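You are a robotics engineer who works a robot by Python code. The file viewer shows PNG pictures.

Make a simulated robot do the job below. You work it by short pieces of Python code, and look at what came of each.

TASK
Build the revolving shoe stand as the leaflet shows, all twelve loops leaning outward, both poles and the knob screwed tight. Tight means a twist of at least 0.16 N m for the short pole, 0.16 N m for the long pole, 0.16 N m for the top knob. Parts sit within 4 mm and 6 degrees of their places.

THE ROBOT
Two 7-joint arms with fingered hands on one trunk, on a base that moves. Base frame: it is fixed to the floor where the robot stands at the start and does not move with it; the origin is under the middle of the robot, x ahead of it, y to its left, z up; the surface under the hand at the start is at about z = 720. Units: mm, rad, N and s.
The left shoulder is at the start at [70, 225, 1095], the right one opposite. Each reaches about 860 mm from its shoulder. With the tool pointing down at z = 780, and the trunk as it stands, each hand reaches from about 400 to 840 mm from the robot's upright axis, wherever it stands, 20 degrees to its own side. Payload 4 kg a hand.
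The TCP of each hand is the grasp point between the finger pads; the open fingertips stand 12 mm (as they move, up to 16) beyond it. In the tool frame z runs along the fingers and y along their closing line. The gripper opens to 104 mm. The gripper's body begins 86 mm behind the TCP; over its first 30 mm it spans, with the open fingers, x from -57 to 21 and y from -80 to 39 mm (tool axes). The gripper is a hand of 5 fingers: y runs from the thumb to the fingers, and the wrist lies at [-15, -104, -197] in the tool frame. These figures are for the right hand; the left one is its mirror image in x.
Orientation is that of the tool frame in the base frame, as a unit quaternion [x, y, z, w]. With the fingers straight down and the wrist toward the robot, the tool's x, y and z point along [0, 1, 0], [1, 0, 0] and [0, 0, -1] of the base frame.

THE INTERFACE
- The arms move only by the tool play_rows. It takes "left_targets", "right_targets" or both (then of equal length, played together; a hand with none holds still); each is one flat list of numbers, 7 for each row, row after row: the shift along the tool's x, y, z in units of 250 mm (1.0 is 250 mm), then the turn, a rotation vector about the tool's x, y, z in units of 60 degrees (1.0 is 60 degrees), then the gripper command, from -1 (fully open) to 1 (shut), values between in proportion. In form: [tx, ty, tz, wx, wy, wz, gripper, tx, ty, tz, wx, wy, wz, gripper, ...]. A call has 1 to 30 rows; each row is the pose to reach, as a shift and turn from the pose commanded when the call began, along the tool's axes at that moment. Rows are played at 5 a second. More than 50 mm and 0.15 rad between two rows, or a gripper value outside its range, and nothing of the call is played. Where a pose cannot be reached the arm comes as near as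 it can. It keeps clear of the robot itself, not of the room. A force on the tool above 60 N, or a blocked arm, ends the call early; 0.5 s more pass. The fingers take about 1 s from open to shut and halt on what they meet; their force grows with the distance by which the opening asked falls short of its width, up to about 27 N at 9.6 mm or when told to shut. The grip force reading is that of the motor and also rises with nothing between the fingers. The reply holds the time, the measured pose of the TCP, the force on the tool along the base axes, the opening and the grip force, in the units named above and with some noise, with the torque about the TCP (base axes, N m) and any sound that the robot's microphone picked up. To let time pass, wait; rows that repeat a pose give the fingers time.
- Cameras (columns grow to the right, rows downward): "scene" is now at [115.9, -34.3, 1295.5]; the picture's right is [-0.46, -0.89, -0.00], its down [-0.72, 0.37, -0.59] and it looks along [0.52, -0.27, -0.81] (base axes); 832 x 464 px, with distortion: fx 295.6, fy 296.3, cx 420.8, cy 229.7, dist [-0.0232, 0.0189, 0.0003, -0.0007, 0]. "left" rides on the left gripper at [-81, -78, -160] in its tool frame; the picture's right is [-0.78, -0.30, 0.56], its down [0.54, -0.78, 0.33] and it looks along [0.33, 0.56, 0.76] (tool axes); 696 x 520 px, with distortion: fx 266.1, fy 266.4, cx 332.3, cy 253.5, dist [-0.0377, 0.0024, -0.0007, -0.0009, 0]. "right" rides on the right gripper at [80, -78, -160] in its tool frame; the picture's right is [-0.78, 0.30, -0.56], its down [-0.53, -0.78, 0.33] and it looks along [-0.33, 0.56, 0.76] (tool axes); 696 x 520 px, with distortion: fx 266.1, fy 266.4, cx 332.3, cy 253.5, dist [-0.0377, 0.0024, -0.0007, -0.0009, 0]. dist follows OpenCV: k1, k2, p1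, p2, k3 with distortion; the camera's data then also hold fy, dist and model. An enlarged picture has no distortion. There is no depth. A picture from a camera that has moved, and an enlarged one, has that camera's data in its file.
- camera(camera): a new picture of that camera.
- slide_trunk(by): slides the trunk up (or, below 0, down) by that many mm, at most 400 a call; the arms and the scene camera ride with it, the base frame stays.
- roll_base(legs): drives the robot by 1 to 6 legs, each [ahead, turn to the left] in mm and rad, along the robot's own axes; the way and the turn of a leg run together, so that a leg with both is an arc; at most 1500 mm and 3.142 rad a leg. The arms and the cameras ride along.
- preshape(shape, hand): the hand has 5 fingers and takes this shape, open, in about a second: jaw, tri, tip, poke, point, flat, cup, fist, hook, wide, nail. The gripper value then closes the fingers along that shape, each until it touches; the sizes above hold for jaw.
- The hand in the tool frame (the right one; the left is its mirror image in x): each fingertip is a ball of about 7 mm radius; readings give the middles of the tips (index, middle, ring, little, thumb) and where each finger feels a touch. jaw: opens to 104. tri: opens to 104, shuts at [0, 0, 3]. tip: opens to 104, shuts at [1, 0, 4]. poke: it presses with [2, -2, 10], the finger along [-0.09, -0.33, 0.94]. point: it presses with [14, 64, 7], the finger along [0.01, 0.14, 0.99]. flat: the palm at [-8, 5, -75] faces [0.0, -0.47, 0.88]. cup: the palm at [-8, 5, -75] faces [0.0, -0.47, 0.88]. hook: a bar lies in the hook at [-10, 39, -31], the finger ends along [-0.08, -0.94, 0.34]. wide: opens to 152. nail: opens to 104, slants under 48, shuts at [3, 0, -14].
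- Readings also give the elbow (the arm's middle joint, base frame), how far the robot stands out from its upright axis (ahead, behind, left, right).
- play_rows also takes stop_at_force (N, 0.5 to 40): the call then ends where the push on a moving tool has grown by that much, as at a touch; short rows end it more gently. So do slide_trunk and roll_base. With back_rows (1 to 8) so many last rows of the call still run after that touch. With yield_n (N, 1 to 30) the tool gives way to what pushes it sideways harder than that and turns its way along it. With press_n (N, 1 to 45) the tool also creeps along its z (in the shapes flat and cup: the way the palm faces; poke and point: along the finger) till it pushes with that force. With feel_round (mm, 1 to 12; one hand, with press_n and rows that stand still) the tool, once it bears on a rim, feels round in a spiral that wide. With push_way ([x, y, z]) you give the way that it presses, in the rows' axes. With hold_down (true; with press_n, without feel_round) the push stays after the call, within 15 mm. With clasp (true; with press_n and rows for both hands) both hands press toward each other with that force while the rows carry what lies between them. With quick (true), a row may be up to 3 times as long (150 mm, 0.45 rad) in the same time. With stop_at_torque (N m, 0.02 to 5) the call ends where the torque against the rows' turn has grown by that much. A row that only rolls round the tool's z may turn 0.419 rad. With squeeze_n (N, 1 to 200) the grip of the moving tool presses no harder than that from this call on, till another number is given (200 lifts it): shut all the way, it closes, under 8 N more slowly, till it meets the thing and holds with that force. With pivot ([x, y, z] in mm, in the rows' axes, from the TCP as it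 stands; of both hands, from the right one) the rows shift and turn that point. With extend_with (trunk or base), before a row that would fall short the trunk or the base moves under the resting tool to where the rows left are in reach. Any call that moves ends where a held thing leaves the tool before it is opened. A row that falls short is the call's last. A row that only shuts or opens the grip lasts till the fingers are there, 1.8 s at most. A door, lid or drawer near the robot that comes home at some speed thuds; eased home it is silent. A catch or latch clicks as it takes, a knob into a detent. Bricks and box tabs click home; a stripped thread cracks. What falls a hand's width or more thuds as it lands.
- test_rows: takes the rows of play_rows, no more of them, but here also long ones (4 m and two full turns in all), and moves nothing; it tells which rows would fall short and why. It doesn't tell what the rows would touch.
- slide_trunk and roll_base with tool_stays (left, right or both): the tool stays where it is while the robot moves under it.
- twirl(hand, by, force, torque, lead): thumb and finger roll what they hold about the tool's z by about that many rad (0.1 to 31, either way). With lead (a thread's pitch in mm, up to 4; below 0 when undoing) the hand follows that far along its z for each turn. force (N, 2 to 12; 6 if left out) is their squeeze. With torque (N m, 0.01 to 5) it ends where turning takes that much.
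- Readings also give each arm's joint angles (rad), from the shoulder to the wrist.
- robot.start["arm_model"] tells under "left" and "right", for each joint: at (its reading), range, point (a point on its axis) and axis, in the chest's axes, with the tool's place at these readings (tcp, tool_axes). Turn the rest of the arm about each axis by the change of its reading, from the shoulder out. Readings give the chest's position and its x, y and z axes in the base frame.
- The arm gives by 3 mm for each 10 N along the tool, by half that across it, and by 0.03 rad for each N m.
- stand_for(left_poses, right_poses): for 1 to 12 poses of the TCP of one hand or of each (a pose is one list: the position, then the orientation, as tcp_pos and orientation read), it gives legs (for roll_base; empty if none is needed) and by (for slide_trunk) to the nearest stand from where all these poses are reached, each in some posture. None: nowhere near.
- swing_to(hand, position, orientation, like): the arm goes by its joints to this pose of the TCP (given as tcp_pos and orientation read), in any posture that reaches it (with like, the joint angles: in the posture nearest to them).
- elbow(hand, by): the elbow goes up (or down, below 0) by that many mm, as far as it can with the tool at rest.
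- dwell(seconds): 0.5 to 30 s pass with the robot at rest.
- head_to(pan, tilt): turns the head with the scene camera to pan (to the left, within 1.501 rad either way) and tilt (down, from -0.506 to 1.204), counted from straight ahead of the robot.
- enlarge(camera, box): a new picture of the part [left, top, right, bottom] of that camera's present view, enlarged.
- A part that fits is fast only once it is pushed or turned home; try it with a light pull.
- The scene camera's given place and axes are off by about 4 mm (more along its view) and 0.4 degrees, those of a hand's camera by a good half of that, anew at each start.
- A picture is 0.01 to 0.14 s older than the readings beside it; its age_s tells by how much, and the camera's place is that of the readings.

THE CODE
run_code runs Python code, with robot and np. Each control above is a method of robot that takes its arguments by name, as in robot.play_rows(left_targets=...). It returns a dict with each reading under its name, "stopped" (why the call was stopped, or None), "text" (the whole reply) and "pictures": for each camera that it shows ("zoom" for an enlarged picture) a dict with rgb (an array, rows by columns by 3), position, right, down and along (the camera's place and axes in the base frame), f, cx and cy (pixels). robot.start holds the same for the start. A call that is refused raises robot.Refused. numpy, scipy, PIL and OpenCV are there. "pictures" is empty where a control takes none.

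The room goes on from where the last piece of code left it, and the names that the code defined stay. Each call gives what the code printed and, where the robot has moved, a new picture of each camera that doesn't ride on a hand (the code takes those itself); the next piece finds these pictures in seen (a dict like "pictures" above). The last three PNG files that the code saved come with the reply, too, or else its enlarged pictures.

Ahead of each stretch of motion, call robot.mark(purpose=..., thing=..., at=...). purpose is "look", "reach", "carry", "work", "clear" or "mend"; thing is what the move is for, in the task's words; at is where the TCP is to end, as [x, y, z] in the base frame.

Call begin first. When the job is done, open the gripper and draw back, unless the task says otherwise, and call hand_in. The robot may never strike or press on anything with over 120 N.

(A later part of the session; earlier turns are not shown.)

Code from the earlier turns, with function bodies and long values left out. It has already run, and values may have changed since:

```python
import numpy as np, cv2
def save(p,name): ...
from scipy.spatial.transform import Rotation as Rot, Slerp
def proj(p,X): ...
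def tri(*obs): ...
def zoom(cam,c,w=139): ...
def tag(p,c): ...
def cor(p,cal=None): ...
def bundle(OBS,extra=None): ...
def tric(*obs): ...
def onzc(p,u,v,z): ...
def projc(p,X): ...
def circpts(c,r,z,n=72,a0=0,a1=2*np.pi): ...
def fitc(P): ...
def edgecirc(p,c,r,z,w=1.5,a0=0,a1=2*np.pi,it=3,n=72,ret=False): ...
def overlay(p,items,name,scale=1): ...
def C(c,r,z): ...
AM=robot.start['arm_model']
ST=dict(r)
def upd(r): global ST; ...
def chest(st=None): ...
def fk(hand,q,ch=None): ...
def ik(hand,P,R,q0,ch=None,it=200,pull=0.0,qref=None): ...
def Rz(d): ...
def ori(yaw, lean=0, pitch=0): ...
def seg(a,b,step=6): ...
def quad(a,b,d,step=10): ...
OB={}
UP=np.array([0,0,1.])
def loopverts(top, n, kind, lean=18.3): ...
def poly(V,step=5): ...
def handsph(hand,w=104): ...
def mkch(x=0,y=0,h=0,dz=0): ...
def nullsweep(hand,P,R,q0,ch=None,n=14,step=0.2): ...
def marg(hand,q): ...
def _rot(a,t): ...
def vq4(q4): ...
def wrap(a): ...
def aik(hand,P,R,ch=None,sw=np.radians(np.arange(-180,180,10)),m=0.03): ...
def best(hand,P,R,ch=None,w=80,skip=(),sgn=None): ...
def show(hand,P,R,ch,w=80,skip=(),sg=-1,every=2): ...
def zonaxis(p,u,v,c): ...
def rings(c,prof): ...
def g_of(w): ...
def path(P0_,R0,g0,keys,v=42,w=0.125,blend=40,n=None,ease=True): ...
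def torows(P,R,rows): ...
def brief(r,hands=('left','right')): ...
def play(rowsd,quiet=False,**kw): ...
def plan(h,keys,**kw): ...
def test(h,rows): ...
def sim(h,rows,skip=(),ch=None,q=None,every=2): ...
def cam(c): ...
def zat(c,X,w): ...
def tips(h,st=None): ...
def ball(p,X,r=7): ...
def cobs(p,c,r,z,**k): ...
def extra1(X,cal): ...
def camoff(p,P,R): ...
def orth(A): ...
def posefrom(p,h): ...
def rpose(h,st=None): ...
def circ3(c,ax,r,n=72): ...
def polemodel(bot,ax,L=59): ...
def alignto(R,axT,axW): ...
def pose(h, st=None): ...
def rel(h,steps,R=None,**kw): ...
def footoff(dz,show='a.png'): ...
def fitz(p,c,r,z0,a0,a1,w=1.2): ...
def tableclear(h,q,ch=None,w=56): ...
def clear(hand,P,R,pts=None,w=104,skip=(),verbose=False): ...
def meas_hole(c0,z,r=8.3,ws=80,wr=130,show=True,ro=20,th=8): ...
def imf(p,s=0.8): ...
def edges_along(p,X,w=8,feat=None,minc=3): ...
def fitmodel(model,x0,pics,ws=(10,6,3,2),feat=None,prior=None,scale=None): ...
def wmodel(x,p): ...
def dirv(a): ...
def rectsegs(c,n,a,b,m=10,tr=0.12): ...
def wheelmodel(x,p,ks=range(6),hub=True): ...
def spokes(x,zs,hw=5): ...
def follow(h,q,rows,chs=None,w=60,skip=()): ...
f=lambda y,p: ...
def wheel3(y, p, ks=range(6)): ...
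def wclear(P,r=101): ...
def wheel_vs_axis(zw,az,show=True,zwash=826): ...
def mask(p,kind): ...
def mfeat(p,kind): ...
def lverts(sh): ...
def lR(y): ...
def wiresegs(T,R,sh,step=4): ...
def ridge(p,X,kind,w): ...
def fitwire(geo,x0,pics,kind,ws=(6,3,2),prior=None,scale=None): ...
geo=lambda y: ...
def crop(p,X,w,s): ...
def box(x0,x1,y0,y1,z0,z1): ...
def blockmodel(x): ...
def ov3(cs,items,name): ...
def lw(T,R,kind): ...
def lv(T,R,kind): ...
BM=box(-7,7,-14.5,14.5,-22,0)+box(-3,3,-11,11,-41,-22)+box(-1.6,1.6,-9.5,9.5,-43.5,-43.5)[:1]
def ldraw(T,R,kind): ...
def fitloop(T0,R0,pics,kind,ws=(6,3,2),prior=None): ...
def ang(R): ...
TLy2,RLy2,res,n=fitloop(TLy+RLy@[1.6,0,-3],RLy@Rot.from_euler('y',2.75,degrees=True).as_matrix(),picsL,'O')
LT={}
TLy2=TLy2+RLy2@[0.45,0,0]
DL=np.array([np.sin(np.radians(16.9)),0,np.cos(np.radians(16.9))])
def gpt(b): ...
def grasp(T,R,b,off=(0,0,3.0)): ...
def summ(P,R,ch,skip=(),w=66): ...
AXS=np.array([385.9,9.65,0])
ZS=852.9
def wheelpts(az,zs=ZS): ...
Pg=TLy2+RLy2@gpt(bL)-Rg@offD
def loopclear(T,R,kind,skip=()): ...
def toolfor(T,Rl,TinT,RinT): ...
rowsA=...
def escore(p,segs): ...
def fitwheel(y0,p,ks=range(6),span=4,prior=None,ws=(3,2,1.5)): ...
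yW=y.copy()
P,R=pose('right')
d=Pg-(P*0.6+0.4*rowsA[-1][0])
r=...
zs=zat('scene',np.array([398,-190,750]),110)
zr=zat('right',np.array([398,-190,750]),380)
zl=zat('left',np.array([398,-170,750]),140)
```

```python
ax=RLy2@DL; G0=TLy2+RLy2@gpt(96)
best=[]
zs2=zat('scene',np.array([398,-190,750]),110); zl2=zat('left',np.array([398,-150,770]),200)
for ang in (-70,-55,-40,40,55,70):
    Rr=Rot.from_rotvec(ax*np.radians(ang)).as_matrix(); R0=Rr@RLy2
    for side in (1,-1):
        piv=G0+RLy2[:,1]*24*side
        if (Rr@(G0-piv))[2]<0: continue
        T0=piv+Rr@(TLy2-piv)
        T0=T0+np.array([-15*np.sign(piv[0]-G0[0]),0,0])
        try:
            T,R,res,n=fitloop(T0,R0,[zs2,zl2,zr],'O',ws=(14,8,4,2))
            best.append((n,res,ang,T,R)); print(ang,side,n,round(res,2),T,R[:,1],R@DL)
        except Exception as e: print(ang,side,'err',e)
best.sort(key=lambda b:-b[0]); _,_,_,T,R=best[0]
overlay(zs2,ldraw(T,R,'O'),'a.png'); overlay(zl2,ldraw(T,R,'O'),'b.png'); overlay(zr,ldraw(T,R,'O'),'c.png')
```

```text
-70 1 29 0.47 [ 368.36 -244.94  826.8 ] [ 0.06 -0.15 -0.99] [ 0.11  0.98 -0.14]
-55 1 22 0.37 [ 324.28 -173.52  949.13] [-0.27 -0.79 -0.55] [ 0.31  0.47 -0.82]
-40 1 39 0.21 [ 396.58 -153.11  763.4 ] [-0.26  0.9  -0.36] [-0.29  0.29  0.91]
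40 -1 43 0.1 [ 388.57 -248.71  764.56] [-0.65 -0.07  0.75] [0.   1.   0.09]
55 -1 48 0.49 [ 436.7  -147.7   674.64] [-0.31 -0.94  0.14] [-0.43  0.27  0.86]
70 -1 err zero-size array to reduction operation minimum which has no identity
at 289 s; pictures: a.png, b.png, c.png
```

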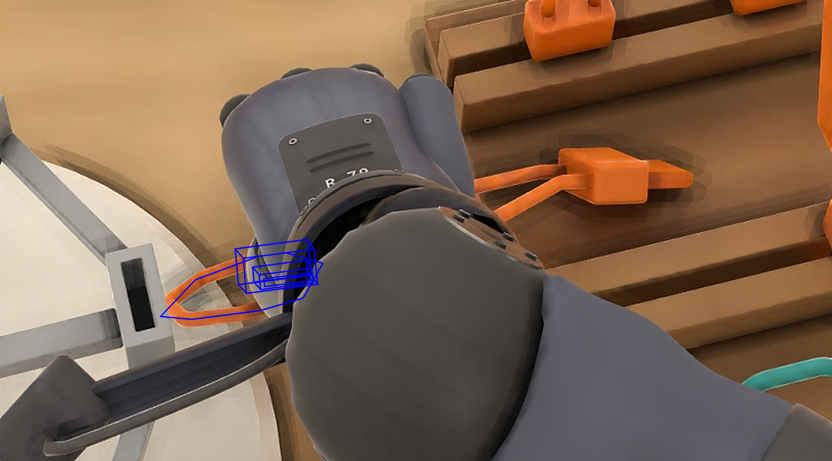

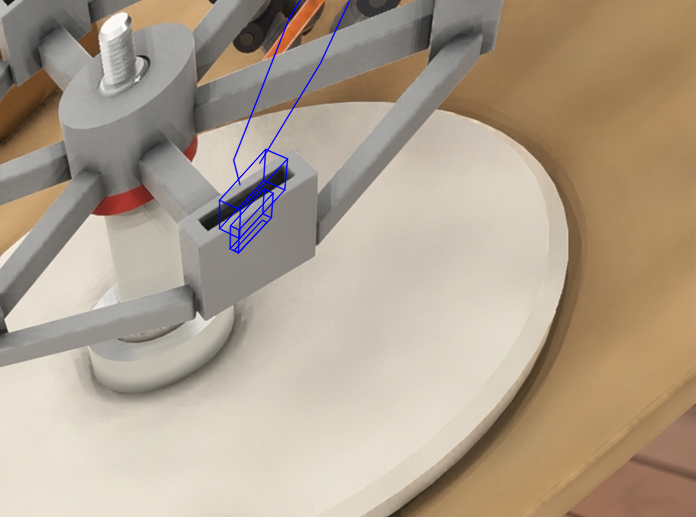

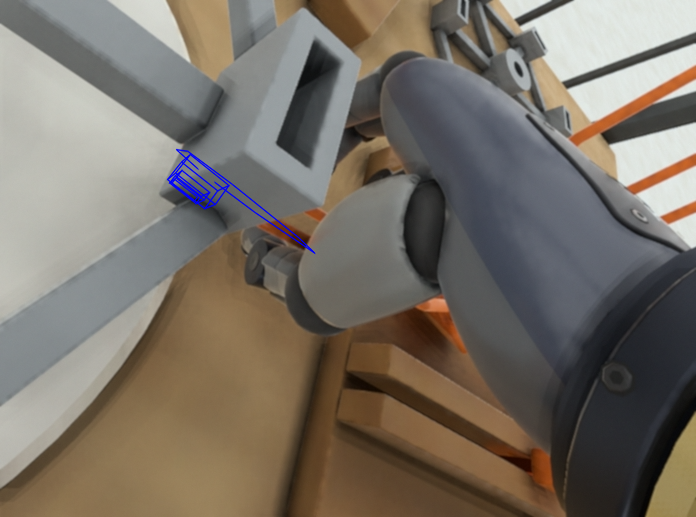

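```python
b=[b for b in best if b[2]==40][0]; T,R=b[3],b[4]
T,R,res,n=fitloop(T,R,[zs2,zl2,zr],'O',ws=(3,2)); print(T,R,res,n)
overlay(zs2,ldraw(T,R,'O'),'a.png'); overlay(zl2,ldraw(T,R,'O'),'b.png'); overlay(zr,ldraw(T,R,'O'),'c.png')
P,Rt=pose('right'); print(((lv(T,R,'O')-P)@Rt).round(1)); print(lv(T,R,'O').round(1))
Tf,Rf=T,R
```

```text
[ 388.46 -248.63  764.69] [[-0.72 -0.65  0.22]
 [ 0.35 -0.07  0.93]
 [-0.6   0.75  0.28]] 0.09961049298579046 44
[[-101.3    4.   -17. ]
 [ -58.2  -13.8  -37.7]
 [  27.7  -25.7  -51.2]
 [  46.4  -19.8  -44.2]
 [  51.    -5.6  -27.5]
 [  37.5    4.7  -15.4]
 [ -48.3   16.6   -1.9]
 [ -98.8   11.8   -7.9]]
[[ 386.7 -247.1  771.4]
 [ 375.2 -200.7  789.3]
 [ 375.6 -113.4  797.3]
 [ 384.   -96.1  789.2]
 [ 398.7  -94.6  772.3]
 [ 407.  -110.2  761.1]
 [ 406.6 -197.5  753.1]
 [ 394.7 -246.3  762.2]]
at 289 s; pictures: a.png, b.png, c.png
```

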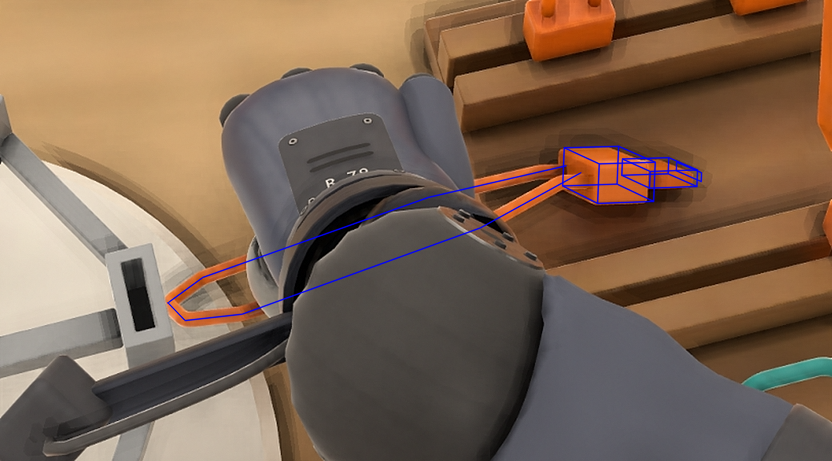

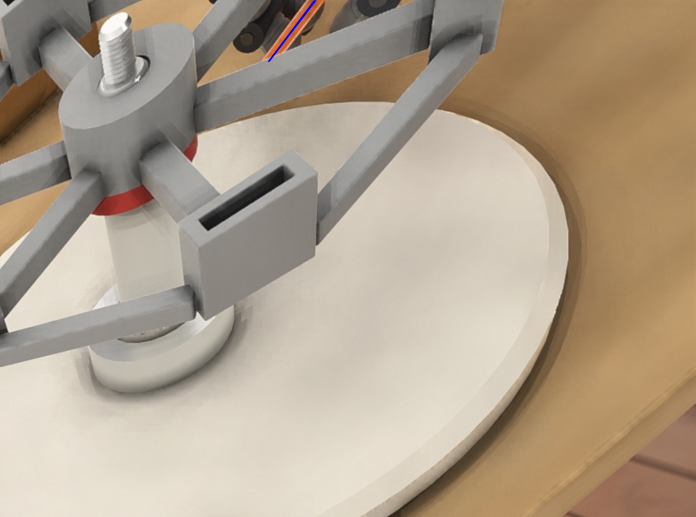

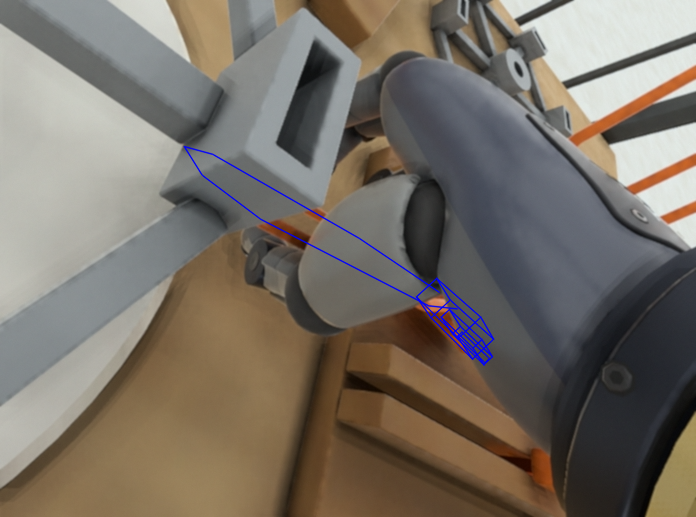

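```python
def inhand(T,R,h='right'):
    P,Rt=posefrom(cam(h),h); P2,R2=pose(h); return R2.T@(T-P2), R2.T@R
TinT,RinT=inhand(Tf,Rf); print(TinT,RinT)
def seat(az,up=0,zs=None,c=None):
    zs=ZS if zs is None else zs; c=AXS if c is None else c
    return np.array([c[0],c[1],zs+22+up])+dirv(az)*90.3, Rz(az)
print(AXS,BM[0].round(1)[:5],len(BM))
q0=np.array(ST['right_joint angles'])
for az in (21.7,81.7,141.7,201.7,261.7,321.7):
    Pi,Ri=toolfor(*seat(az,30),TinT,RinT)
    for dx in (0,-100):
        ch=(chest()[0]+np.array([dx,0,0]),chest()[1])
        S=aik('right',Pi,Ri,ch)
        S=sorted(S,key=lambda s:np.abs(s[0]-q0).sum())
        print(az,dx,Pi.round(),Ri[:,2].round(2),len(S),[(s[0].round(2),s[1][3].round(),s[1][5].round(),round(marg('right',s[0]),2)) for s in S[:1]])
```

```text
[-102.12    5.94  -10.18] [[ 0.28 -0.21  0.94]
 [-0.77 -0.63  0.09]
 [ 0.57 -0.75 -0.34]]
[385.9    9.65   0.  ] [[ -7.  -14.5 -22. ]
 [  7.  -14.5 -22. ]
 [  7.   14.5 -22. ]
 [ -7.   14.5 -22. ]
 [ -7.  -14.5 -22. ]] 13
21.7 0 [515.  34. 997.] [ 0.81 -0.48 -0.34] 0 []
21.7 -100 [515.  34. 997.] [ 0.81 -0.48 -0.34] 0 []
81.7 0 [429. 134. 997.] [ 0.82  0.46 -0.34] 16 [(array([-0.17, -0.28, -0.99,  1.7 , -1.51, -1.16,  2.47]), array([  31., -119.,  978.]), array([ 210.,  128., 1039.]), np.float64(0.13))]
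81.7 -100 [429. 134. 997.] [ 0.82  0.46 -0.34] 22 [(array([ 0.08, -0.32, -0.84,  1.52, -1.34, -1.09,  2.45]), array([  11., -104.,  983.]), array([ 210.,  128., 1039.]), np.float64(0.08))]
141.7 0 [300. 109. 997.] [ 0.01  0.94 -0.34] 27 [(array([-0.4 ,  0.2 , -0.68,  2.26,  0.33, -0.51,  0.85]), array([ -39., -279.,  983.]), array([ 195.,  -84., 1039.]), np.float64(0.26))]
141.7 -100 [300. 109. 997.] [ 0.01  0.94 -0.34] 27 [(array([-0.15,  0.09, -0.54,  2.07,  0.58, -0.63,  0.72]), array([ -59., -244.,  961.]), array([ 195.,  -84., 1039.]), np.float64(0.45))]
201.7 0 [256. -15. 997.] [-0.81  0.48 -0.34] 18 [(array([-0.02,  0.28, -0.27,  1.96,  1.64, -1.63, -0.  ]), array([  88., -310.,  970.]), array([ 371., -202., 1039.]), np.float64(0.38))]
201.7 -100 [256. -15. 997.] [-0.81  0.48 -0.34] 20 [(array([ 0.32,  0.35, -0.43,  1.62,  1.79, -1.55, -0.08]), array([  90., -326.,  997.]), array([ 371., -202., 1039.]), np.float64(0.46))]
261.7 0 [ 343. -115.  997.] [-0.82 -0.46 -0.34] 8 [(array([ 1.34,  0.3 , -2.03,  1.14, -0.47,  1.87,  2.15]), array([ 384., -301., 1207.]), array([ 562., -109., 1039.]), np.float64(0.14))]
261.7 -100 [ 343. -115.  997.] [-0.82 -0.46 -0.34] 0 []
321.7 0 [472. -90. 997.] [-0.01 -0.94 -0.34] 0 []
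321.7 -100 [472. -90. 997.] [-0.01 -0.94 -0.34] 0 []
at 289 s; pictures: none, as the robot has not moved
```

```python
print(np.array(AM['right']['range']))
BAR={k:lv(np.zeros(3),np.eye(3),k)[3:5].mean(0) for k in 'OT'}; print(BAR)
# tool at top bar: tool y = loop x, tool z = -loop z
def bargrip(T,R,kind): 
    Rt=R@ori(0); return T+R@BAR[kind]-Rt[:,2]*3.3, Rt
qs=np.array(ST['right_joint angles'])
P0_,R0_=pose('right')
Pk,Rk=bargrip(*LT['O1'],'O')
qk,w_,m_,_=follow('right',qs,path(P0_,R0_,0,[(P0_+UP*250,None,None),(Pk+UP*50,Rk,None),(Pk,Rk,None)]),w=30)
print(qk,w_,m_)
for dz in (0,100,150):
  ch=(chest()[0]+UP*dz,chest()[1])
  qk2=ik('right',Pk,Rk,qk,ch)[0]
  for az in (-98.3,-68,-38.3,21.7,81.7,141.7,201.7,261.7):
    Pi,Ri=bargrip(*seat(az,30),'O')
    ks=[(Pk+UP*100,Rk,None)]+[(Pk*(1-t)+t*Pi+UP*(100*(1-t)+20*t),ori(-9+(az+9)*t),None) for t in (0.33,0.66)]+[(Pi,Ri,None),(Pi-UP*30,Ri,None)]
    q,w_,m_,pts=follow('right',qk2,path(Pk,Rk,0,ks),chs=ch,w=10,skip=['O1'])
    print(dz,az,q.round(2),w_,m_,pts[3].round())
```

```text
[[-1.15  2.97]
 [-0.4   2.57]
 [-2.57  2.57]
 [ 0.03  2.51]
 [-2.86  2.86]
 [-2.01  2.01]
 [-3.    3.  ]]
{'O': array([ 41.99,   0.  , 148.34]), 'T': array([25.33,  0.  , 93.51])}
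[ 0.11  0.33 -0.02  2.08  0.18 -1.58  0.31] (10, 'O1', 'thumb', 13) 0.08
0 -98.3 [ 1.72  0.52 -1.83  2.17  1.48 -1.98  2.97] ('unreach', 12) 0 [ 369. -366. 1328.]
0 -68 [ 1.62  0.38 -1.83  2.02  1.31 -1.95  2.83] (34, 'O2', 'finger', 0) 0.03 [ 388. -323. 1299.]
0 -38.3 [ 1.38  0.4  -1.58  1.96  0.85 -1.95  2.15] (33, 'O2', 'finger', 0) 0.03 [ 381. -329. 1231.]
0 21.7 [ 0.58 -0.1  -0.67  1.84  0.08 -1.74  0.38] (33, 'O2', 'finger', 0) 0.06 [ 265. -177. 1024.]
0 81.7 [ 0.61 -0.13 -0.75  1.82  0.68 -1.7  -0.3 ] (33, 'O2', 'finger', 0) 0.09 [ 270. -167. 1030.]
0 141.7 [ 0.66 -0.04 -0.89  1.91  1.29 -1.94 -0.88] (34, 'O2', 'finger', 0) 0.03 [ 284. -192. 1036.]
0 201.7 [ 1.09  0.26 -1.33  2.02  1.87 -1.97 -1.62] (34, 'O2', 'finger', 0) 0.03 [ 364. -287. 1145.]
0 261.7 [ 1.63  0.35 -1.84  2.05  1.68 -1.94 -2.84] (34, 'O2', 'finger', 0) 0.03 [ 391. -316. 1301.]
100 -98.3 [ 0.02 -0.37 -0.33  2.11 -1.14 -1.98  1.08] ('unreach', 12) 0 [  96.  -98. 1084.]
100 -68 [ 0.09 -0.35 -0.38  1.9  -1.03 -1.92  1.15] (34, 'O2', 'finger', 0) 0.03 [ 117. -102. 1085.]
100 -38.3 [ 0.23 -0.16 -0.52  1.85 -0.64 -1.82  0.96] (33, 'O2', 'finger', 0) 0.12 [ 164. -162. 1077.]
100 21.7 [ 0.37 -0.09 -0.65  1.73 -0.04 -1.47  0.31] (33, 'O2', 'finger', 0) 0.3 [ 207. -180. 1090.]
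100 81.7 [ 0.46 -0.05 -0.81  1.7   0.62 -1.46 -0.44] (33, 'O2', 'finger', 0) 0.33 [ 230. -190. 1100.]
100 141.7 [ 0.52  0.05 -0.98  1.79  1.14 -1.78 -1.11] (34, 'O2', 'finger', 0) 0.18 [ 247. -221. 1108.]
100 201.7 [ 0.88  0.28 -1.4   1.91  1.56 -1.95 -1.82] (34, 'O2', 'finger', 0) 0.03 [ 325. -294. 1187.]
100 261.7 [ 1.34  0.35 -1.87  1.94  1.38 -1.94 -2.88] (34, 'O2', 'finger', 0) 0.03 [ 381. -314. 1310.]
150 -98.3 [-0.07 -0.37 -0.35  1.96 -1.12 -1.98  1.46] ('unreach', 14) 0 [  69.  -98. 1133.]
150 -68 [ 0.04 -0.3  -0.38  1.81 -0.95 -1.83  1.28] (34, 'O2', 'finger', 0) 0.1 [ 104. -118. 1127.]
150 -38.3 [ 0.14 -0.21 -0.45  1.75 -0.7  -1.63  0.98] (33, 'O2', 'finger', 0) 0.19 [ 134. -147. 1123.]
150 21.7 [ 0.3  -0.1  -0.62  1.64 -0.08 -1.32  0.28] (33, 'O2', 'finger', 0) 0.29 [ 184. -177. 1131.]
150 81.7 [ 0.41 -0.03 -0.83  1.61  0.61 -1.33 -0.5 ] (33, 'O2', 'finger', 0) 0.37 [ 215. -197. 1142.]
150 141.7 [ 0.49  0.08 -1.04  1.7   1.11 -1.67 -1.21] (34, 'O2', 'finger', 0) 0.29 [ 237. -231. 1152.]
150 201.7 [ 0.77  0.28 -1.4   1.81  1.41 -1.94 -1.93] (34, 'O2', 'finger', 0) 0.03 [ 301. -292. 1210.]
150 261.7 [ 1.19  0.34 -1.86  1.84  1.23 -1.93 -2.93] (34, 'O2', 'finger', 0) 0.03 [ 367. -312. 1317.]
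at 289 s; pictures: none, as the robot has not moved
```

```python
P,R=pose('right')
Pi,Ri=toolfor(*seat(201.7,34),TinT,RinT)
sl=Slerp([0,1],Rot.from_matrix([R,Ri])); Rs=lambda t:sl(t).as_matrix()
print(np.degrees(Rot.from_matrix(R.T@Ri).magnitude()))
keys=[(P+np.array([0,-11,35]),R,1,20),(P+np.array([-3,-13,120]),Rs(0.10),1,40),(np.array([350,-125,965.]),Rs(0.42),1,50),(Pi+np.array([8,-20,22]),Rs(0.93),1,25),(Pi,Ri,1)]
rowsB=path(P,R,1,keys,v=40,w=0.12)
def simload(h,rows,TinT,RinT,kind,skip=(),ch=None,q=None,every=1,w=30):
    q=np.array(ST[h+'_joint angles'] if q is None else q)
    for i,(p,r,g) in enumerate(rows):
        q,e,er,pts=ik(h,p,r,q,ch)
        if i%every==0 or i==len(rows)-1: print(i,p.round(),'e%.0f'%e,q.round(2),pts[3].round(),clear(h,p,r,pts,w,skip)[0],loopclear(p+r@TinT,r@RinT,kind,skip))
    return q
simload('right',rowsB,TinT,RinT,'O')
test('right',rowsB)
```

```text
100.4053328442622
0 [ 397. -151.  760.] e0 [-0.19  0.29 -0.52  1.9  -0.36 -1.15  0.81] [  31. -307.  972.] (35, 'stud', 'thumb') ((26, 'stud'), 756)
1 [ 397. -158.  785.] e0 [-0.19  0.31 -0.5   1.98 -0.3  -1.21  0.77] [  32. -317.  975.] (43, 'stud', 'thumb') ((15, 'stud'), 779)
2 [ 396. -159.  824.] e0 [-0.17  0.36 -0.46  2.11 -0.15 -1.3   0.7 ] [  38. -333.  979.] (50, 'O1', 'finger') ((19, 'stud'), 811)
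3 [ 393. -159.  859.] e0 [-0.15  0.41 -0.41  2.21  0.01 -1.37  0.64] [  47. -347.  984.] (56, 'O1', 'finger') ((22, 'O5'), 838)
4 [ 386. -154.  885.] e0 [-0.13  0.44 -0.36  2.28  0.19 -1.42  0.59] [  55. -360.  988.] (60, 'stud', 'finger') ((23, 'O5'), 853)
5 [ 377. -147.  905.] e0 [-0.12  0.48 -0.3   2.32  0.37 -1.44  0.56] [  60. -370.  993.] (62, 'stud', 'finger') ((29, 'O5'), 862)
6 [ 368. -139.  925.] e0 [-0.1   0.5  -0.25  2.34  0.55 -1.46  0.52] [  66. -379.  997.] (71, 'stud', 'finger') ((37, 'O5'), 871)
7 [ 359. -132.  945.] e0 [-0.08  0.52 -0.2   2.35  0.73 -1.48  0.49] [  72. -385. 1001.] (85, 'stud', 'finger') ((48, 'O5'), 879)
8 [ 349. -123.  961.] e0 [-0.06  0.53 -0.16  2.35  0.88 -1.5   0.46] [  77. -389. 1003.] (95, 'stud', 'finger') ((63, 'O5'), 884)
9 [ 339. -113.  973.] e0 [-0.05  0.53 -0.14  2.33  1.02 -1.5   0.42] [  80. -388. 1003.] (100, 'stud', 'finger') ((81, 'O5'), 885)
10 [ 327. -101.  980.] e0 [-0.05  0.52 -0.13  2.3   1.14 -1.5   0.37] [  81. -386. 1001.] (101, 'stud', 'finger') ((97, 'stud'), 883)
11 [316. -90. 988.] e0 [-0.04  0.51 -0.14  2.27  1.24 -1.5   0.32] [  82. -381.  999.] (105, 'stud', 'finger') ((79, 'stud'), 882)
12 [305. -78. 995.] e0 [-0.04  0.49 -0.15  2.24  1.34 -1.51  0.28] [  84. -375.  995.] (113, 'stud', 'finger') ((62, 'stud'), 881)
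13 [ 294.  -66. 1003.] e0 [-0.03  0.46 -0.16  2.2   1.43 -1.53  0.24] [  87. -367.  992.] (118, 'stud', 'finger') ((44, 'stud'), 882)
14 [ 283.  -55. 1010.] e0 [-0.02  0.43 -0.18  2.17  1.51 -1.54  0.2 ] [  89. -358.  987.] (118, 'T2', 'fore') ((37, 'stud'), 884)
15 [ 272.  -43. 1018.] e0 [-0.01  0.4  -0.21  2.13  1.59 -1.57  0.16] [  92. -347.  983.] (111, 'T2', 'fore') ((45, 'stud'), 887)
16 [ 263.  -31. 1017.] e0 [-0.    0.36 -0.25  2.07  1.64 -1.58  0.1 ] [  93. -335.  979.] (103, 'T2', 'fore') ((29, 'stud'), 884)
17 [ 259.  -21. 1007.] e0 [-0.01  0.33 -0.28  2.01  1.65 -1.59  0.04] [  92. -325.  975.] (95, 'T1', 'fore') ((16, 'stud'), 872)
18 [ 256.  -15. 1001.] e0 [-0.01  0.31 -0.3   1.97  1.66 -1.59  0.01] [  92. -319.  973.] (88, 'T1', 'fore') ((10, 'stud'), 865)
every row is in reach
right fingertips at the last pose, as now bent (base frame): [[259.0, 2.0, 1006.0], [267.0, 2.0, 992.0], [309.0, -50.0, 995.0], [318.0, -55.0, 987.0], [253.0, -20.0, 1001.0]]
at 289 s; pictures: scene
```

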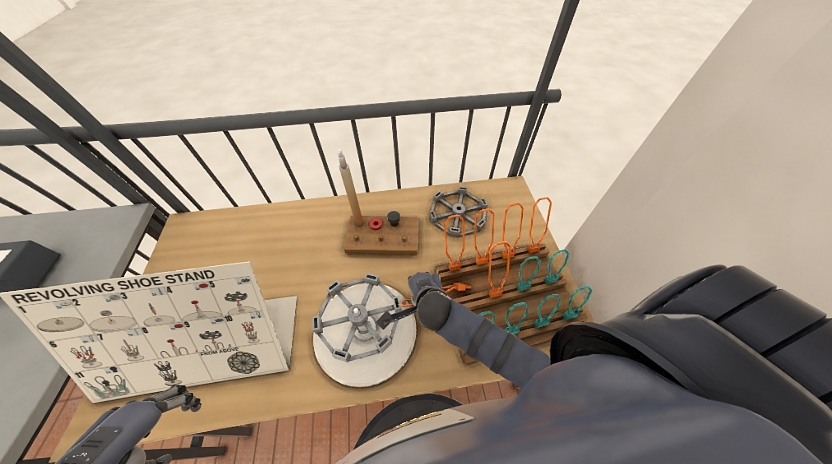

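```python
robot.mark(purpose='carry',thing='orange loop 1',at=[float(x) for x in Pi-UP*34])
r=play({'right':rowsB})
print(ST['right_fingertips'])
P,R=pose('right'); Tn,Rn=P+R@TinT,R@RinT
zs=zat('scene',np.array([310,-20,900]),170); zl=zat('left',np.array([320,-15,860]),160); zr=zat('right',Tn,400)
for z,n in((zs,'a'),(zl,'b'),(zr,'c')): overlay(z,ldraw(Tn,Rn,'O')+wheel3(yW,z),n+'.png')
```

```text
STOPPED: stopped in row 9 (right hand): the held thing left the tool; the commanded pose is now the measured one
  ! right joints allow a turn about the tool's z of: [0.698, -4.014]
  ! stopped in row 9 (right hand): the held thing left the tool; the commanded pose is now the measured one
right t 291.6 [ 361.86 -133.06  933.91] yaw 14.1 z [-0.213, 0.295, -0.931] F [-0.4, -0.3, -0.7] T [0.0, 0.02, 0.05] w 0.0 f 17.8 
    q [-0.091, 0.517, -0.244, 2.351, 0.62, -1.464, 0.515] elb [68.5, -382.7, 1000.4] chest [-0.6, -0.1, 1289.3]
    right joints allow a turn about the tool's z of [0.698, -4.014]
[[10.1, 2.2, 3.4], [-8.4, 3.5, 3.2], [-25.8, -7.6, -58.9], [-35.2, -8.1, -66.1], [1.1, -2.0, 1.5]]
at 292 s; pictures: scene, a.png, b.png, c.png
```

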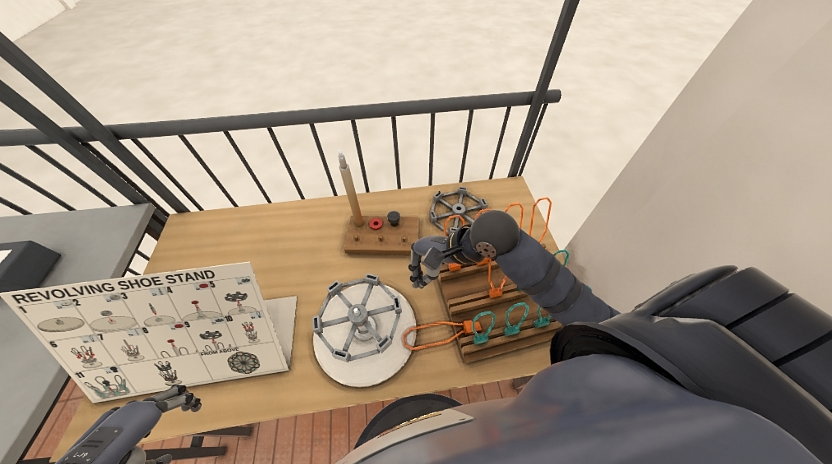

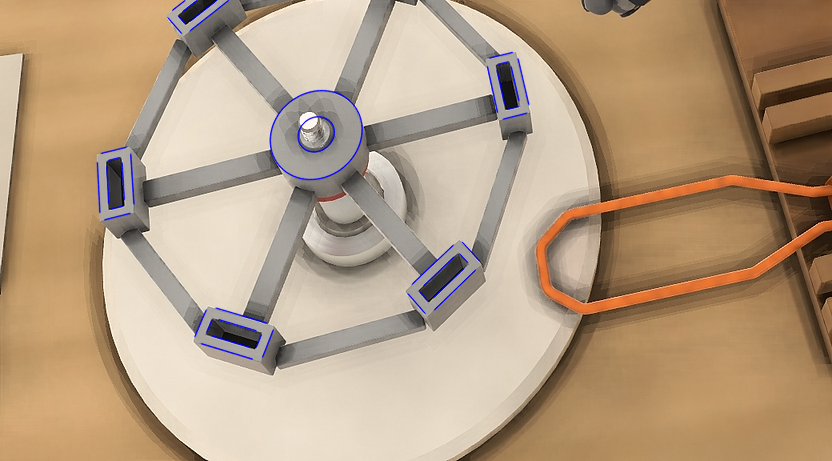

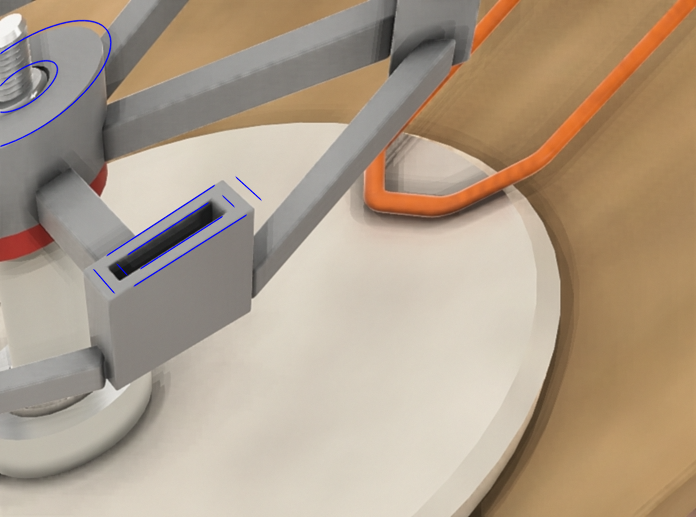

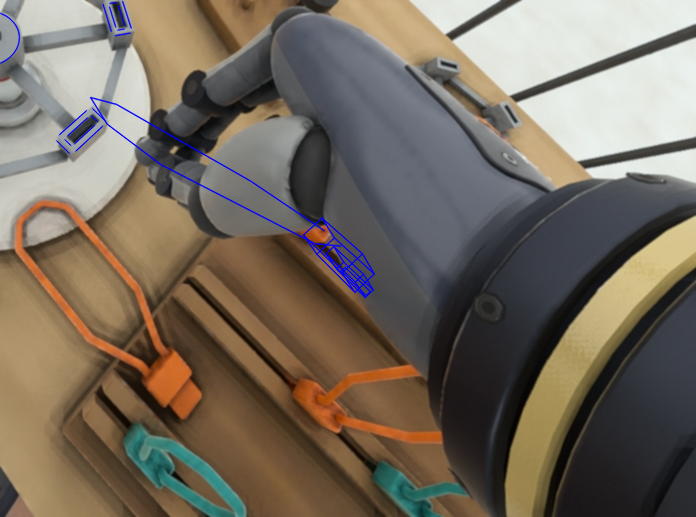

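```python
print(r['text'][-400:])
zs=zat('scene',np.array([310,-170,745]),130); save(zs,'a.png')
zr=zat('right',np.array([300,-175,745]),330); save(zr,'b.png')
z2=zat('scene',np.array([340,-370,800]),230); overlay(z2,[x for k,(T,R) in LT.items() for x in [lv(T,R,k[0])]],'c.png')
```

```text
, -4.014]
trunk travel left (down, up): [-785.0, 155.0]
robot x, y, heading: [4.0, -0.5, 0.015]
stands out: [422.0, 270.0, 624.0, 455.0]
chest position: [-0.6, -0.1, 1289.3]
chest axes: [[0.9999, 0.0121, 0.0002], [-0.0121, 0.9999, -0.0004], [-0.0002, 0.0004, 1.0]]
head pan, tilt: [-0.421, 0.949]
stopped in row 9 (right hand): the held thing left the tool; the commanded pose is now the measured one
at 292 s; pictures: a.png, b.png, c.png
```

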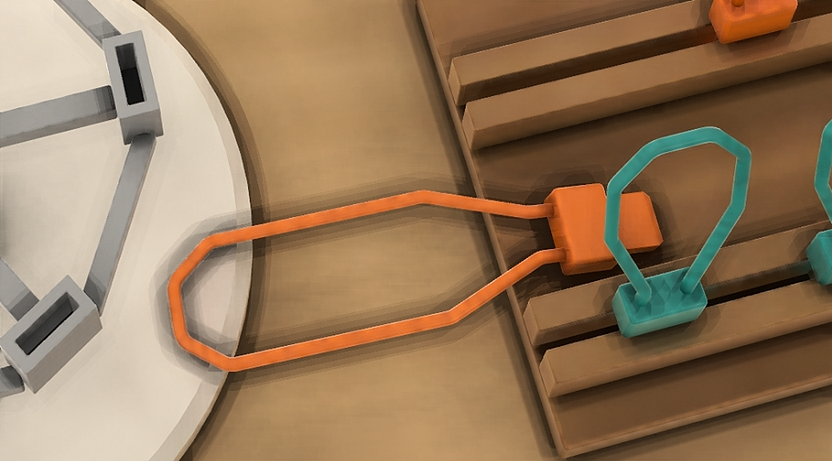

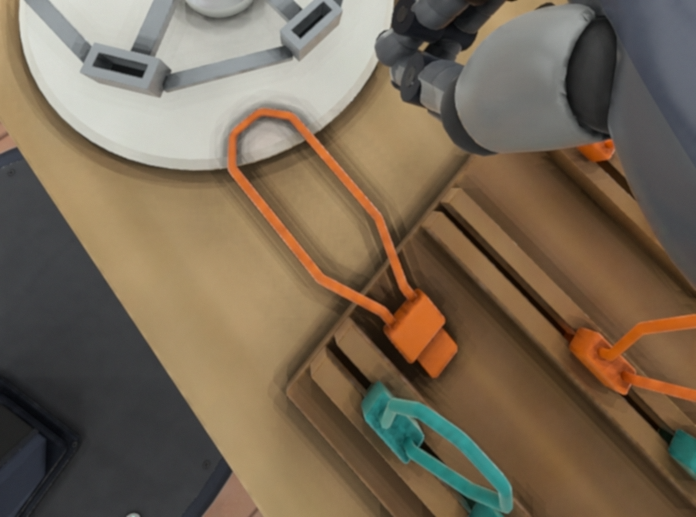

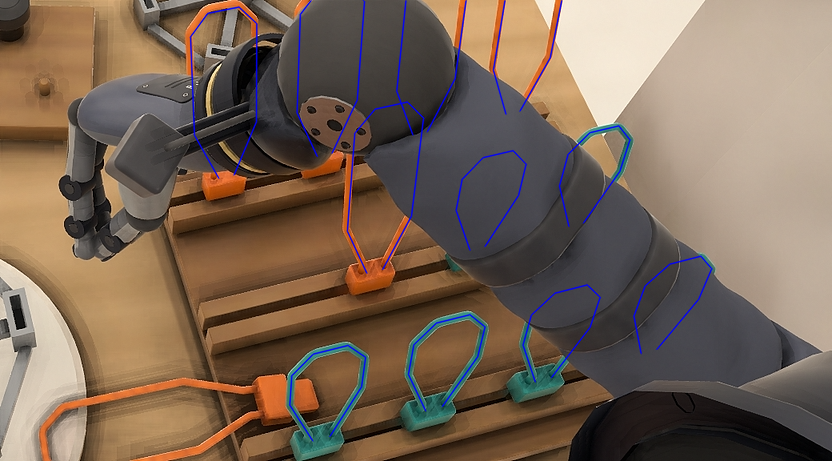

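```python
Bt=tric((zs,556,234),(zr,401,303)); Tt=tric((zs,177,312),(zr,272,114)); print(Bt,Tt)
Bt=np.array(Bt[0] if isinstance(Bt,tuple) else Bt); Tt=np.array(Tt[0] if isinstance(Tt,tuple) else Tt)
d=(Tt-Bt)/np.linalg.norm(Tt-Bt); out={}
for sgn in (1,-1):
    n=np.cross(np.cross(d,UP*sgn),d); n/=np.linalg.norm(n)  # lean-side normal of the wire plane
    N0=np.array([DL[2],0,-DL[0]]); A=np.stack([N0,np.array([0,1.,0]),DL],1); B=np.stack([n,np.cross(d,n),d],1); R0=B@A.T
    T,R,res,nn=fitloop(Bt,R0,[zs,zr],'O',ws=(6,3,2)); out[sgn]=(T,R); print(sgn,T,R,res,nn)
ov3([crop(zs,out[1][0],240,3),crop(zr,out[1][0],160,4)],ldraw(*out[1],'O'),'a.png')
ov3([crop(zs,out[-1][0],240,3),crop(zr,out[-1][0],160,4)],ldraw(*out[-1],'O'),'b.png')
```

```text
(array([ 290.2 , -225.55,  727.97]), array([0.82, 0.82])) (array([340.28, -75.24, 664.1 ]), array([1.15, 1.15]))
1 [ 287.74 -222.12  748.12] [[ 0.02  0.98  0.22]
 [ 0.37 -0.21  0.91]
 [ 0.93  0.06 -0.36]] 0.2727422613054883 132
-1 [ 287.91 -222.56  742.44] [[ 0.1  -0.98  0.19]
 [ 0.2   0.21  0.96]
 [-0.97 -0.06  0.22]] 0.27050036414874956 131
at 292 s; pictures: a.png, _t.png, b.png
```

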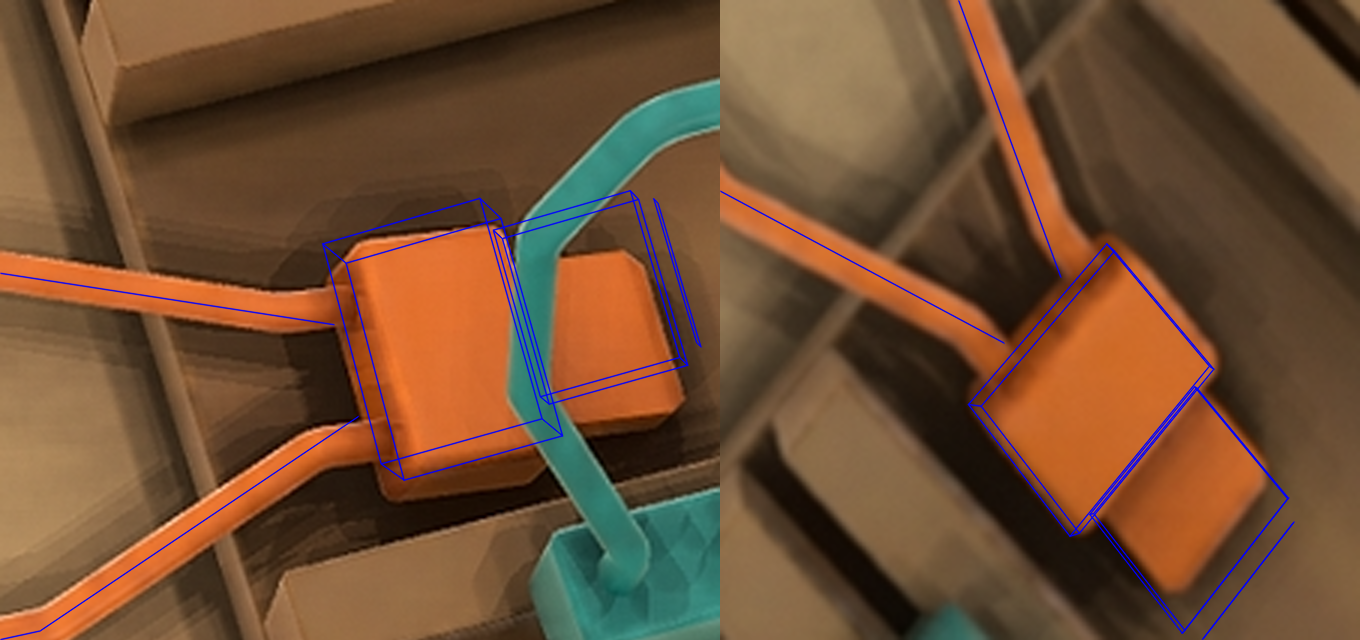

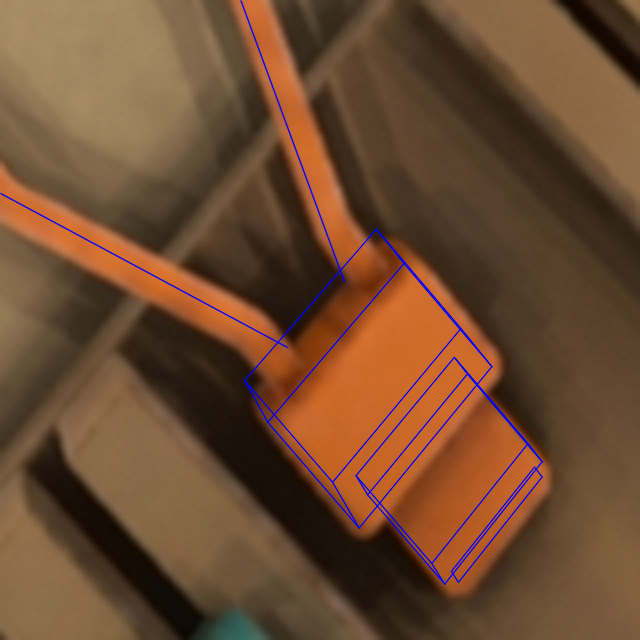

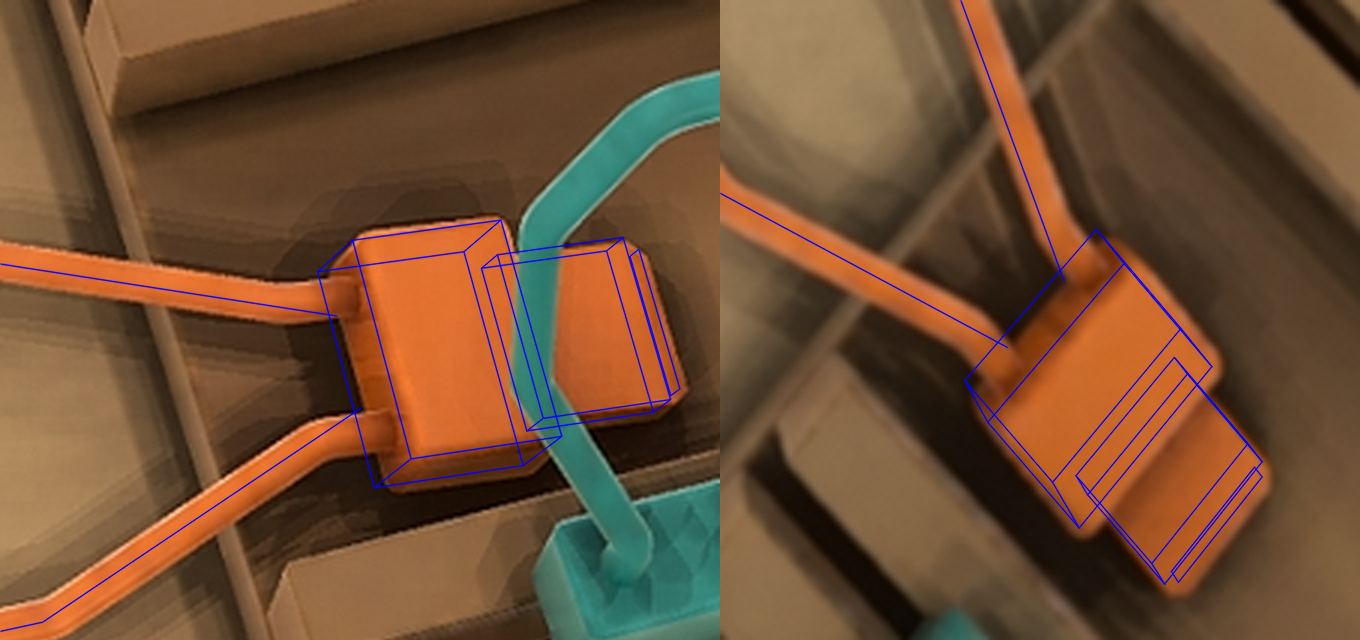

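```python
TLy3,RLy3=out[-1]
def drawhand(p,h,w):
    P,R=pose(h); S=handsph(h,w); return [ball(p,s[:3]@R.T+P,s[3]) for s in S[::2]]
P,R=pose('right')
z1=zat('scene',P+R@np.array([0,-40,-110]),200); overlay(z1,drawhand(z1,'right',0),'a.png'); save(z1,'b.png')
Pl,Rl=pose('left')
z2=zat('scene',Pl+Rl@np.array([0,-40,-90]),220); save(z2,'c.png')
pl=cam('left'); print(projc(pl,P),projc(pl,P+R@np.array([0,-40,-110])))
```

```text
[ 563.88 -219.74] [  956.82 -1466.11]
at 292 s; pictures: a.png, b.png, c.png
```

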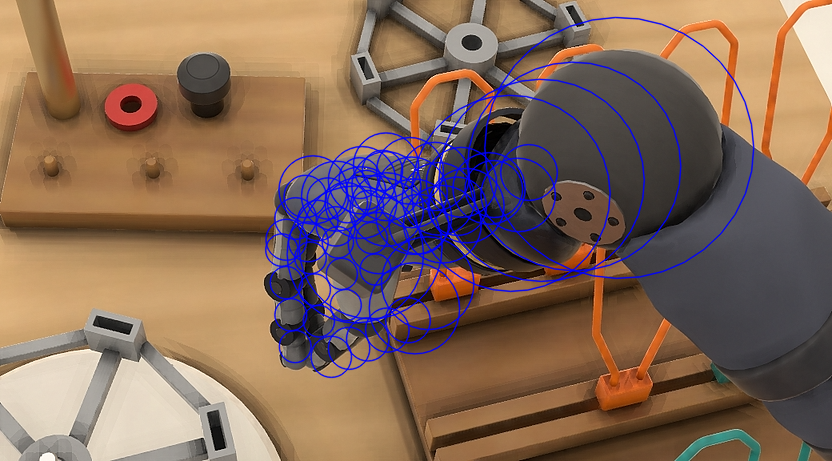

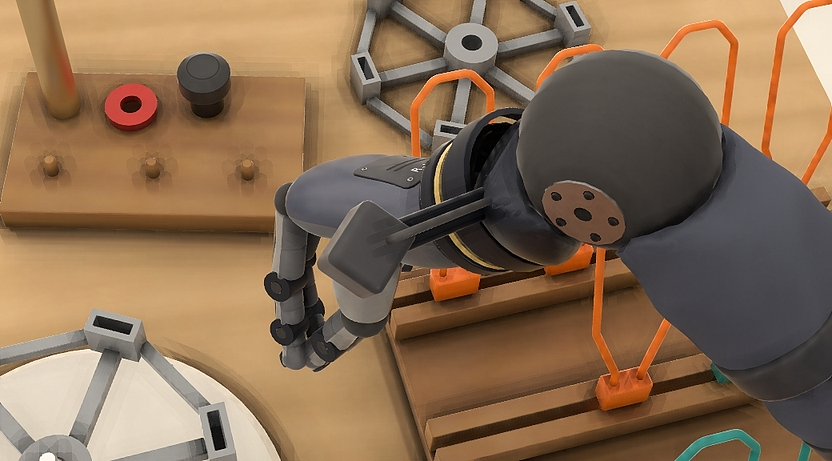

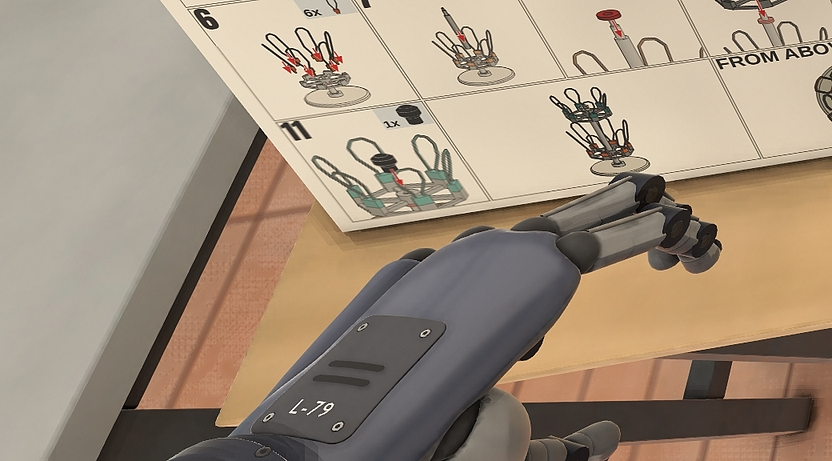

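```python
def blockgrip(T,R,p=78,gz=-8,gx=0):
    a=np.radians(p); z=np.array([np.cos(a),0,-np.sin(a)]); x=np.array([np.sin(a),0,np.cos(a)]); Rt=R@np.stack([x,np.cross(z,x),z],1)
    return T+R@np.array([gx,0,gz])-Rt[:,2]*3.0,Rt
def looppts(T,R,kind): return np.vstack([poly(lv(T,R,kind))]+[poly(B@R.T+T) for B in BM[:6]])
print([ (k,LT[k][0].round(1)) for k in LT])
def bestsol(P,R,ch,skip,w=42,flip=None):
    o=[]
    for q,pts,t in aik('right',P,R,ch):
        if flip is not None and (q[5]>0)!=flip: continue
        c=clear('right',P,R,pts,w,skip)[0]; o.append((round(min(marg('right',q),0.5)+min(c[0],15)/50,2),round(marg('right',q),2),c,q.round(2),pts[3].round()))
    return sorted(o,key=lambda a:-a[0])
order=['O5','O1','O2','O3','O4']
for dz in (0,100):
    ch=(chest()[0]+UP*dz,chest()[1])
    for i,k in enumerate(order):
        P,R=blockgrip(*LT[k],p=78)
        for fl in (False,True):
            o=bestsol(P,R,ch,order[:i+1],flip=fl); print(dz,k,fl,len(o),o[0][1:] if o else None)
```

```text
[('O1', array([ 441.3, -270. ,  782.9])), ('O2', array([ 428.6, -348.9,  783.1])), ('O3', array([ 416. , -427.7,  783.5])), ('O4', array([ 403.1, -506.1,  784.4])), ('O5', array([ 329.9, -333.1,  783. ])), ('T5', array([ 316.1, -412. ,  783.3])), ('T6', array([ 303. , -489.8,  784.7])), ('T1', array([ 242.5, -238.4,  782.7])), ('T2', array([ 230. , -317.4,  782.9])), ('T3', array([ 217.3, -396.2,  783.8])), ('T4', array([ 204.9, -475.7,  783.3]))]
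0 O5 False 13 (np.float64(0.4), (-1, 'T2', 'body'), array([-0.32, -0.  ,  0.01,  1.96, -0.66, -1.59,  1.75]), array([ -12., -225.,  970.]))
0 O5 True 12 (np.float64(0.38), (-1, 'T2', 'body'), array([-0.32, -0.  ,  0.01,  1.96,  2.49,  1.59, -1.39]), array([ -12., -225.,  970.]))
0 O1 False 12 (np.float64(0.28), (8, 'O2', 'finger'), array([ 0.04, -0.01, -0.18,  1.62, -0.66, -1.73,  1.89]), array([ 106., -218.,  961.]))
0 O1 True 12 (np.float64(0.44), (8, 'O2', 'finger'), array([ 1.2 ,  0.56, -2.13,  1.62, -2.2 ,  1.52,  0.05]), array([ 340., -381., 1175.]))
0 O2 False 14 (np.float64(0.4), (8, 'O3', 'finger'), array([-0.01, -0.  ,  0.06,  1.68, -0.66, -1.59,  1.7 ]), array([  89., -225.,  959.]))
0 O2 True 12 (np.float64(0.5), (8, 'O3', 'finger'), array([ 1.12,  0.8 , -2.02,  1.68, -2.36,  1.49, -0.09]), array([ 290., -445., 1175.]))
0 O3 False 16 (np.float64(0.49), (-1, 'T5', 'body'), array([-0.04,  0.12,  0.18,  1.68, -0.52, -1.52,  1.61]), array([  80., -267.,  962.]))
0 O3 True 13 (np.float64(0.45), (-1, 'T5', 'body'), array([ 1.17,  0.96, -2.12,  1.68, -2.4 ,  1.34, -0.17]), array([ 258., -483., 1201.]))
0 O4 False 24 (np.float64(0.57), (-1, 'T6', 'body'), array([ 0.19,  1.06, -0.79,  1.62,  0.37, -1.43,  2.43]), array([ 123., -505., 1122.]))
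0 O4 True 18 (np.float64(0.36), (-1, 'T6', 'body'), array([ 1.  ,  1.15, -1.9 ,  1.62, -2.5 ,  1.24, -0.36]), array([ 201., -516., 1202.]))
100 O5 False 14 (np.float64(0.52), (-1, 'T2', 'body'), array([-0.24,  0.24, -0.25,  1.59, -0.47, -1.48,  2.17]), array([  15., -298., 1072.]))
100 O5 True 12 (np.float64(0.4), (-1, 'T2', 'body'), array([-0.27, -0.  ,  0.01,  1.59,  2.46,  1.34, -1.19]), array([   3., -225., 1066.]))
100 O1 False 12 (np.float64(0.48), (8, 'O2', 'finger'), array([ 0.11,  0.08, -0.32,  1.25, -0.53, -1.53,  2.18]), array([ 127., -244., 1064.]))
100 O1 True 13 (np.float64(0.46), (8, 'O2', 'finger'), array([ 0.97,  0.42, -2.1 ,  1.25, -2.28,  1.35, -0.01]), array([ 323., -339., 1208.]))
100 O2 False 14 (np.float64(0.52), (8, 'O3', 'finger'), array([ 0.08,  0.31, -0.38,  1.31, -0.31, -1.49,  2.19]), array([ 116., -316., 1075.]))
100 O2 True 14 (np.float64(0.42), (8, 'O3', 'finger'), array([ 0.88,  0.63, -1.95,  1.31, -2.44,  1.32, -0.12]), array([ 284., -402., 1208.]))
100 O3 False 19 (np.float64(0.56), (-1, 'T5', 'body'), array([ 0.2 ,  0.68, -0.79,  1.31,  0.11, -1.4 ,  2.44]), array([ 142., -421., 1133.]))
100 O3 True 17 (np.float64(0.39), (-1, 'T5', 'body'), array([ 0.03,  0.01,  0.3 ,  1.31,  2.47,  1.18, -1.44]), array([ 101., -233., 1060.]))
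100 O4 False 26 (np.float64(0.53), (-1, 'T6', 'body'), array([ 0.25,  0.86, -0.93,  1.25,  0.27, -1.22,  2.47]), array([ 144., -462., 1172.]))
100 O4 True 21 (np.float64(0.38), (-1, 'T6', 'body'), array([ 0.87,  0.9 , -1.99,  1.25, -2.49,  1.03, -0.26]), array([ 237., -470., 1242.]))
at 292 s; pictures: none, as the robot has not moved
```

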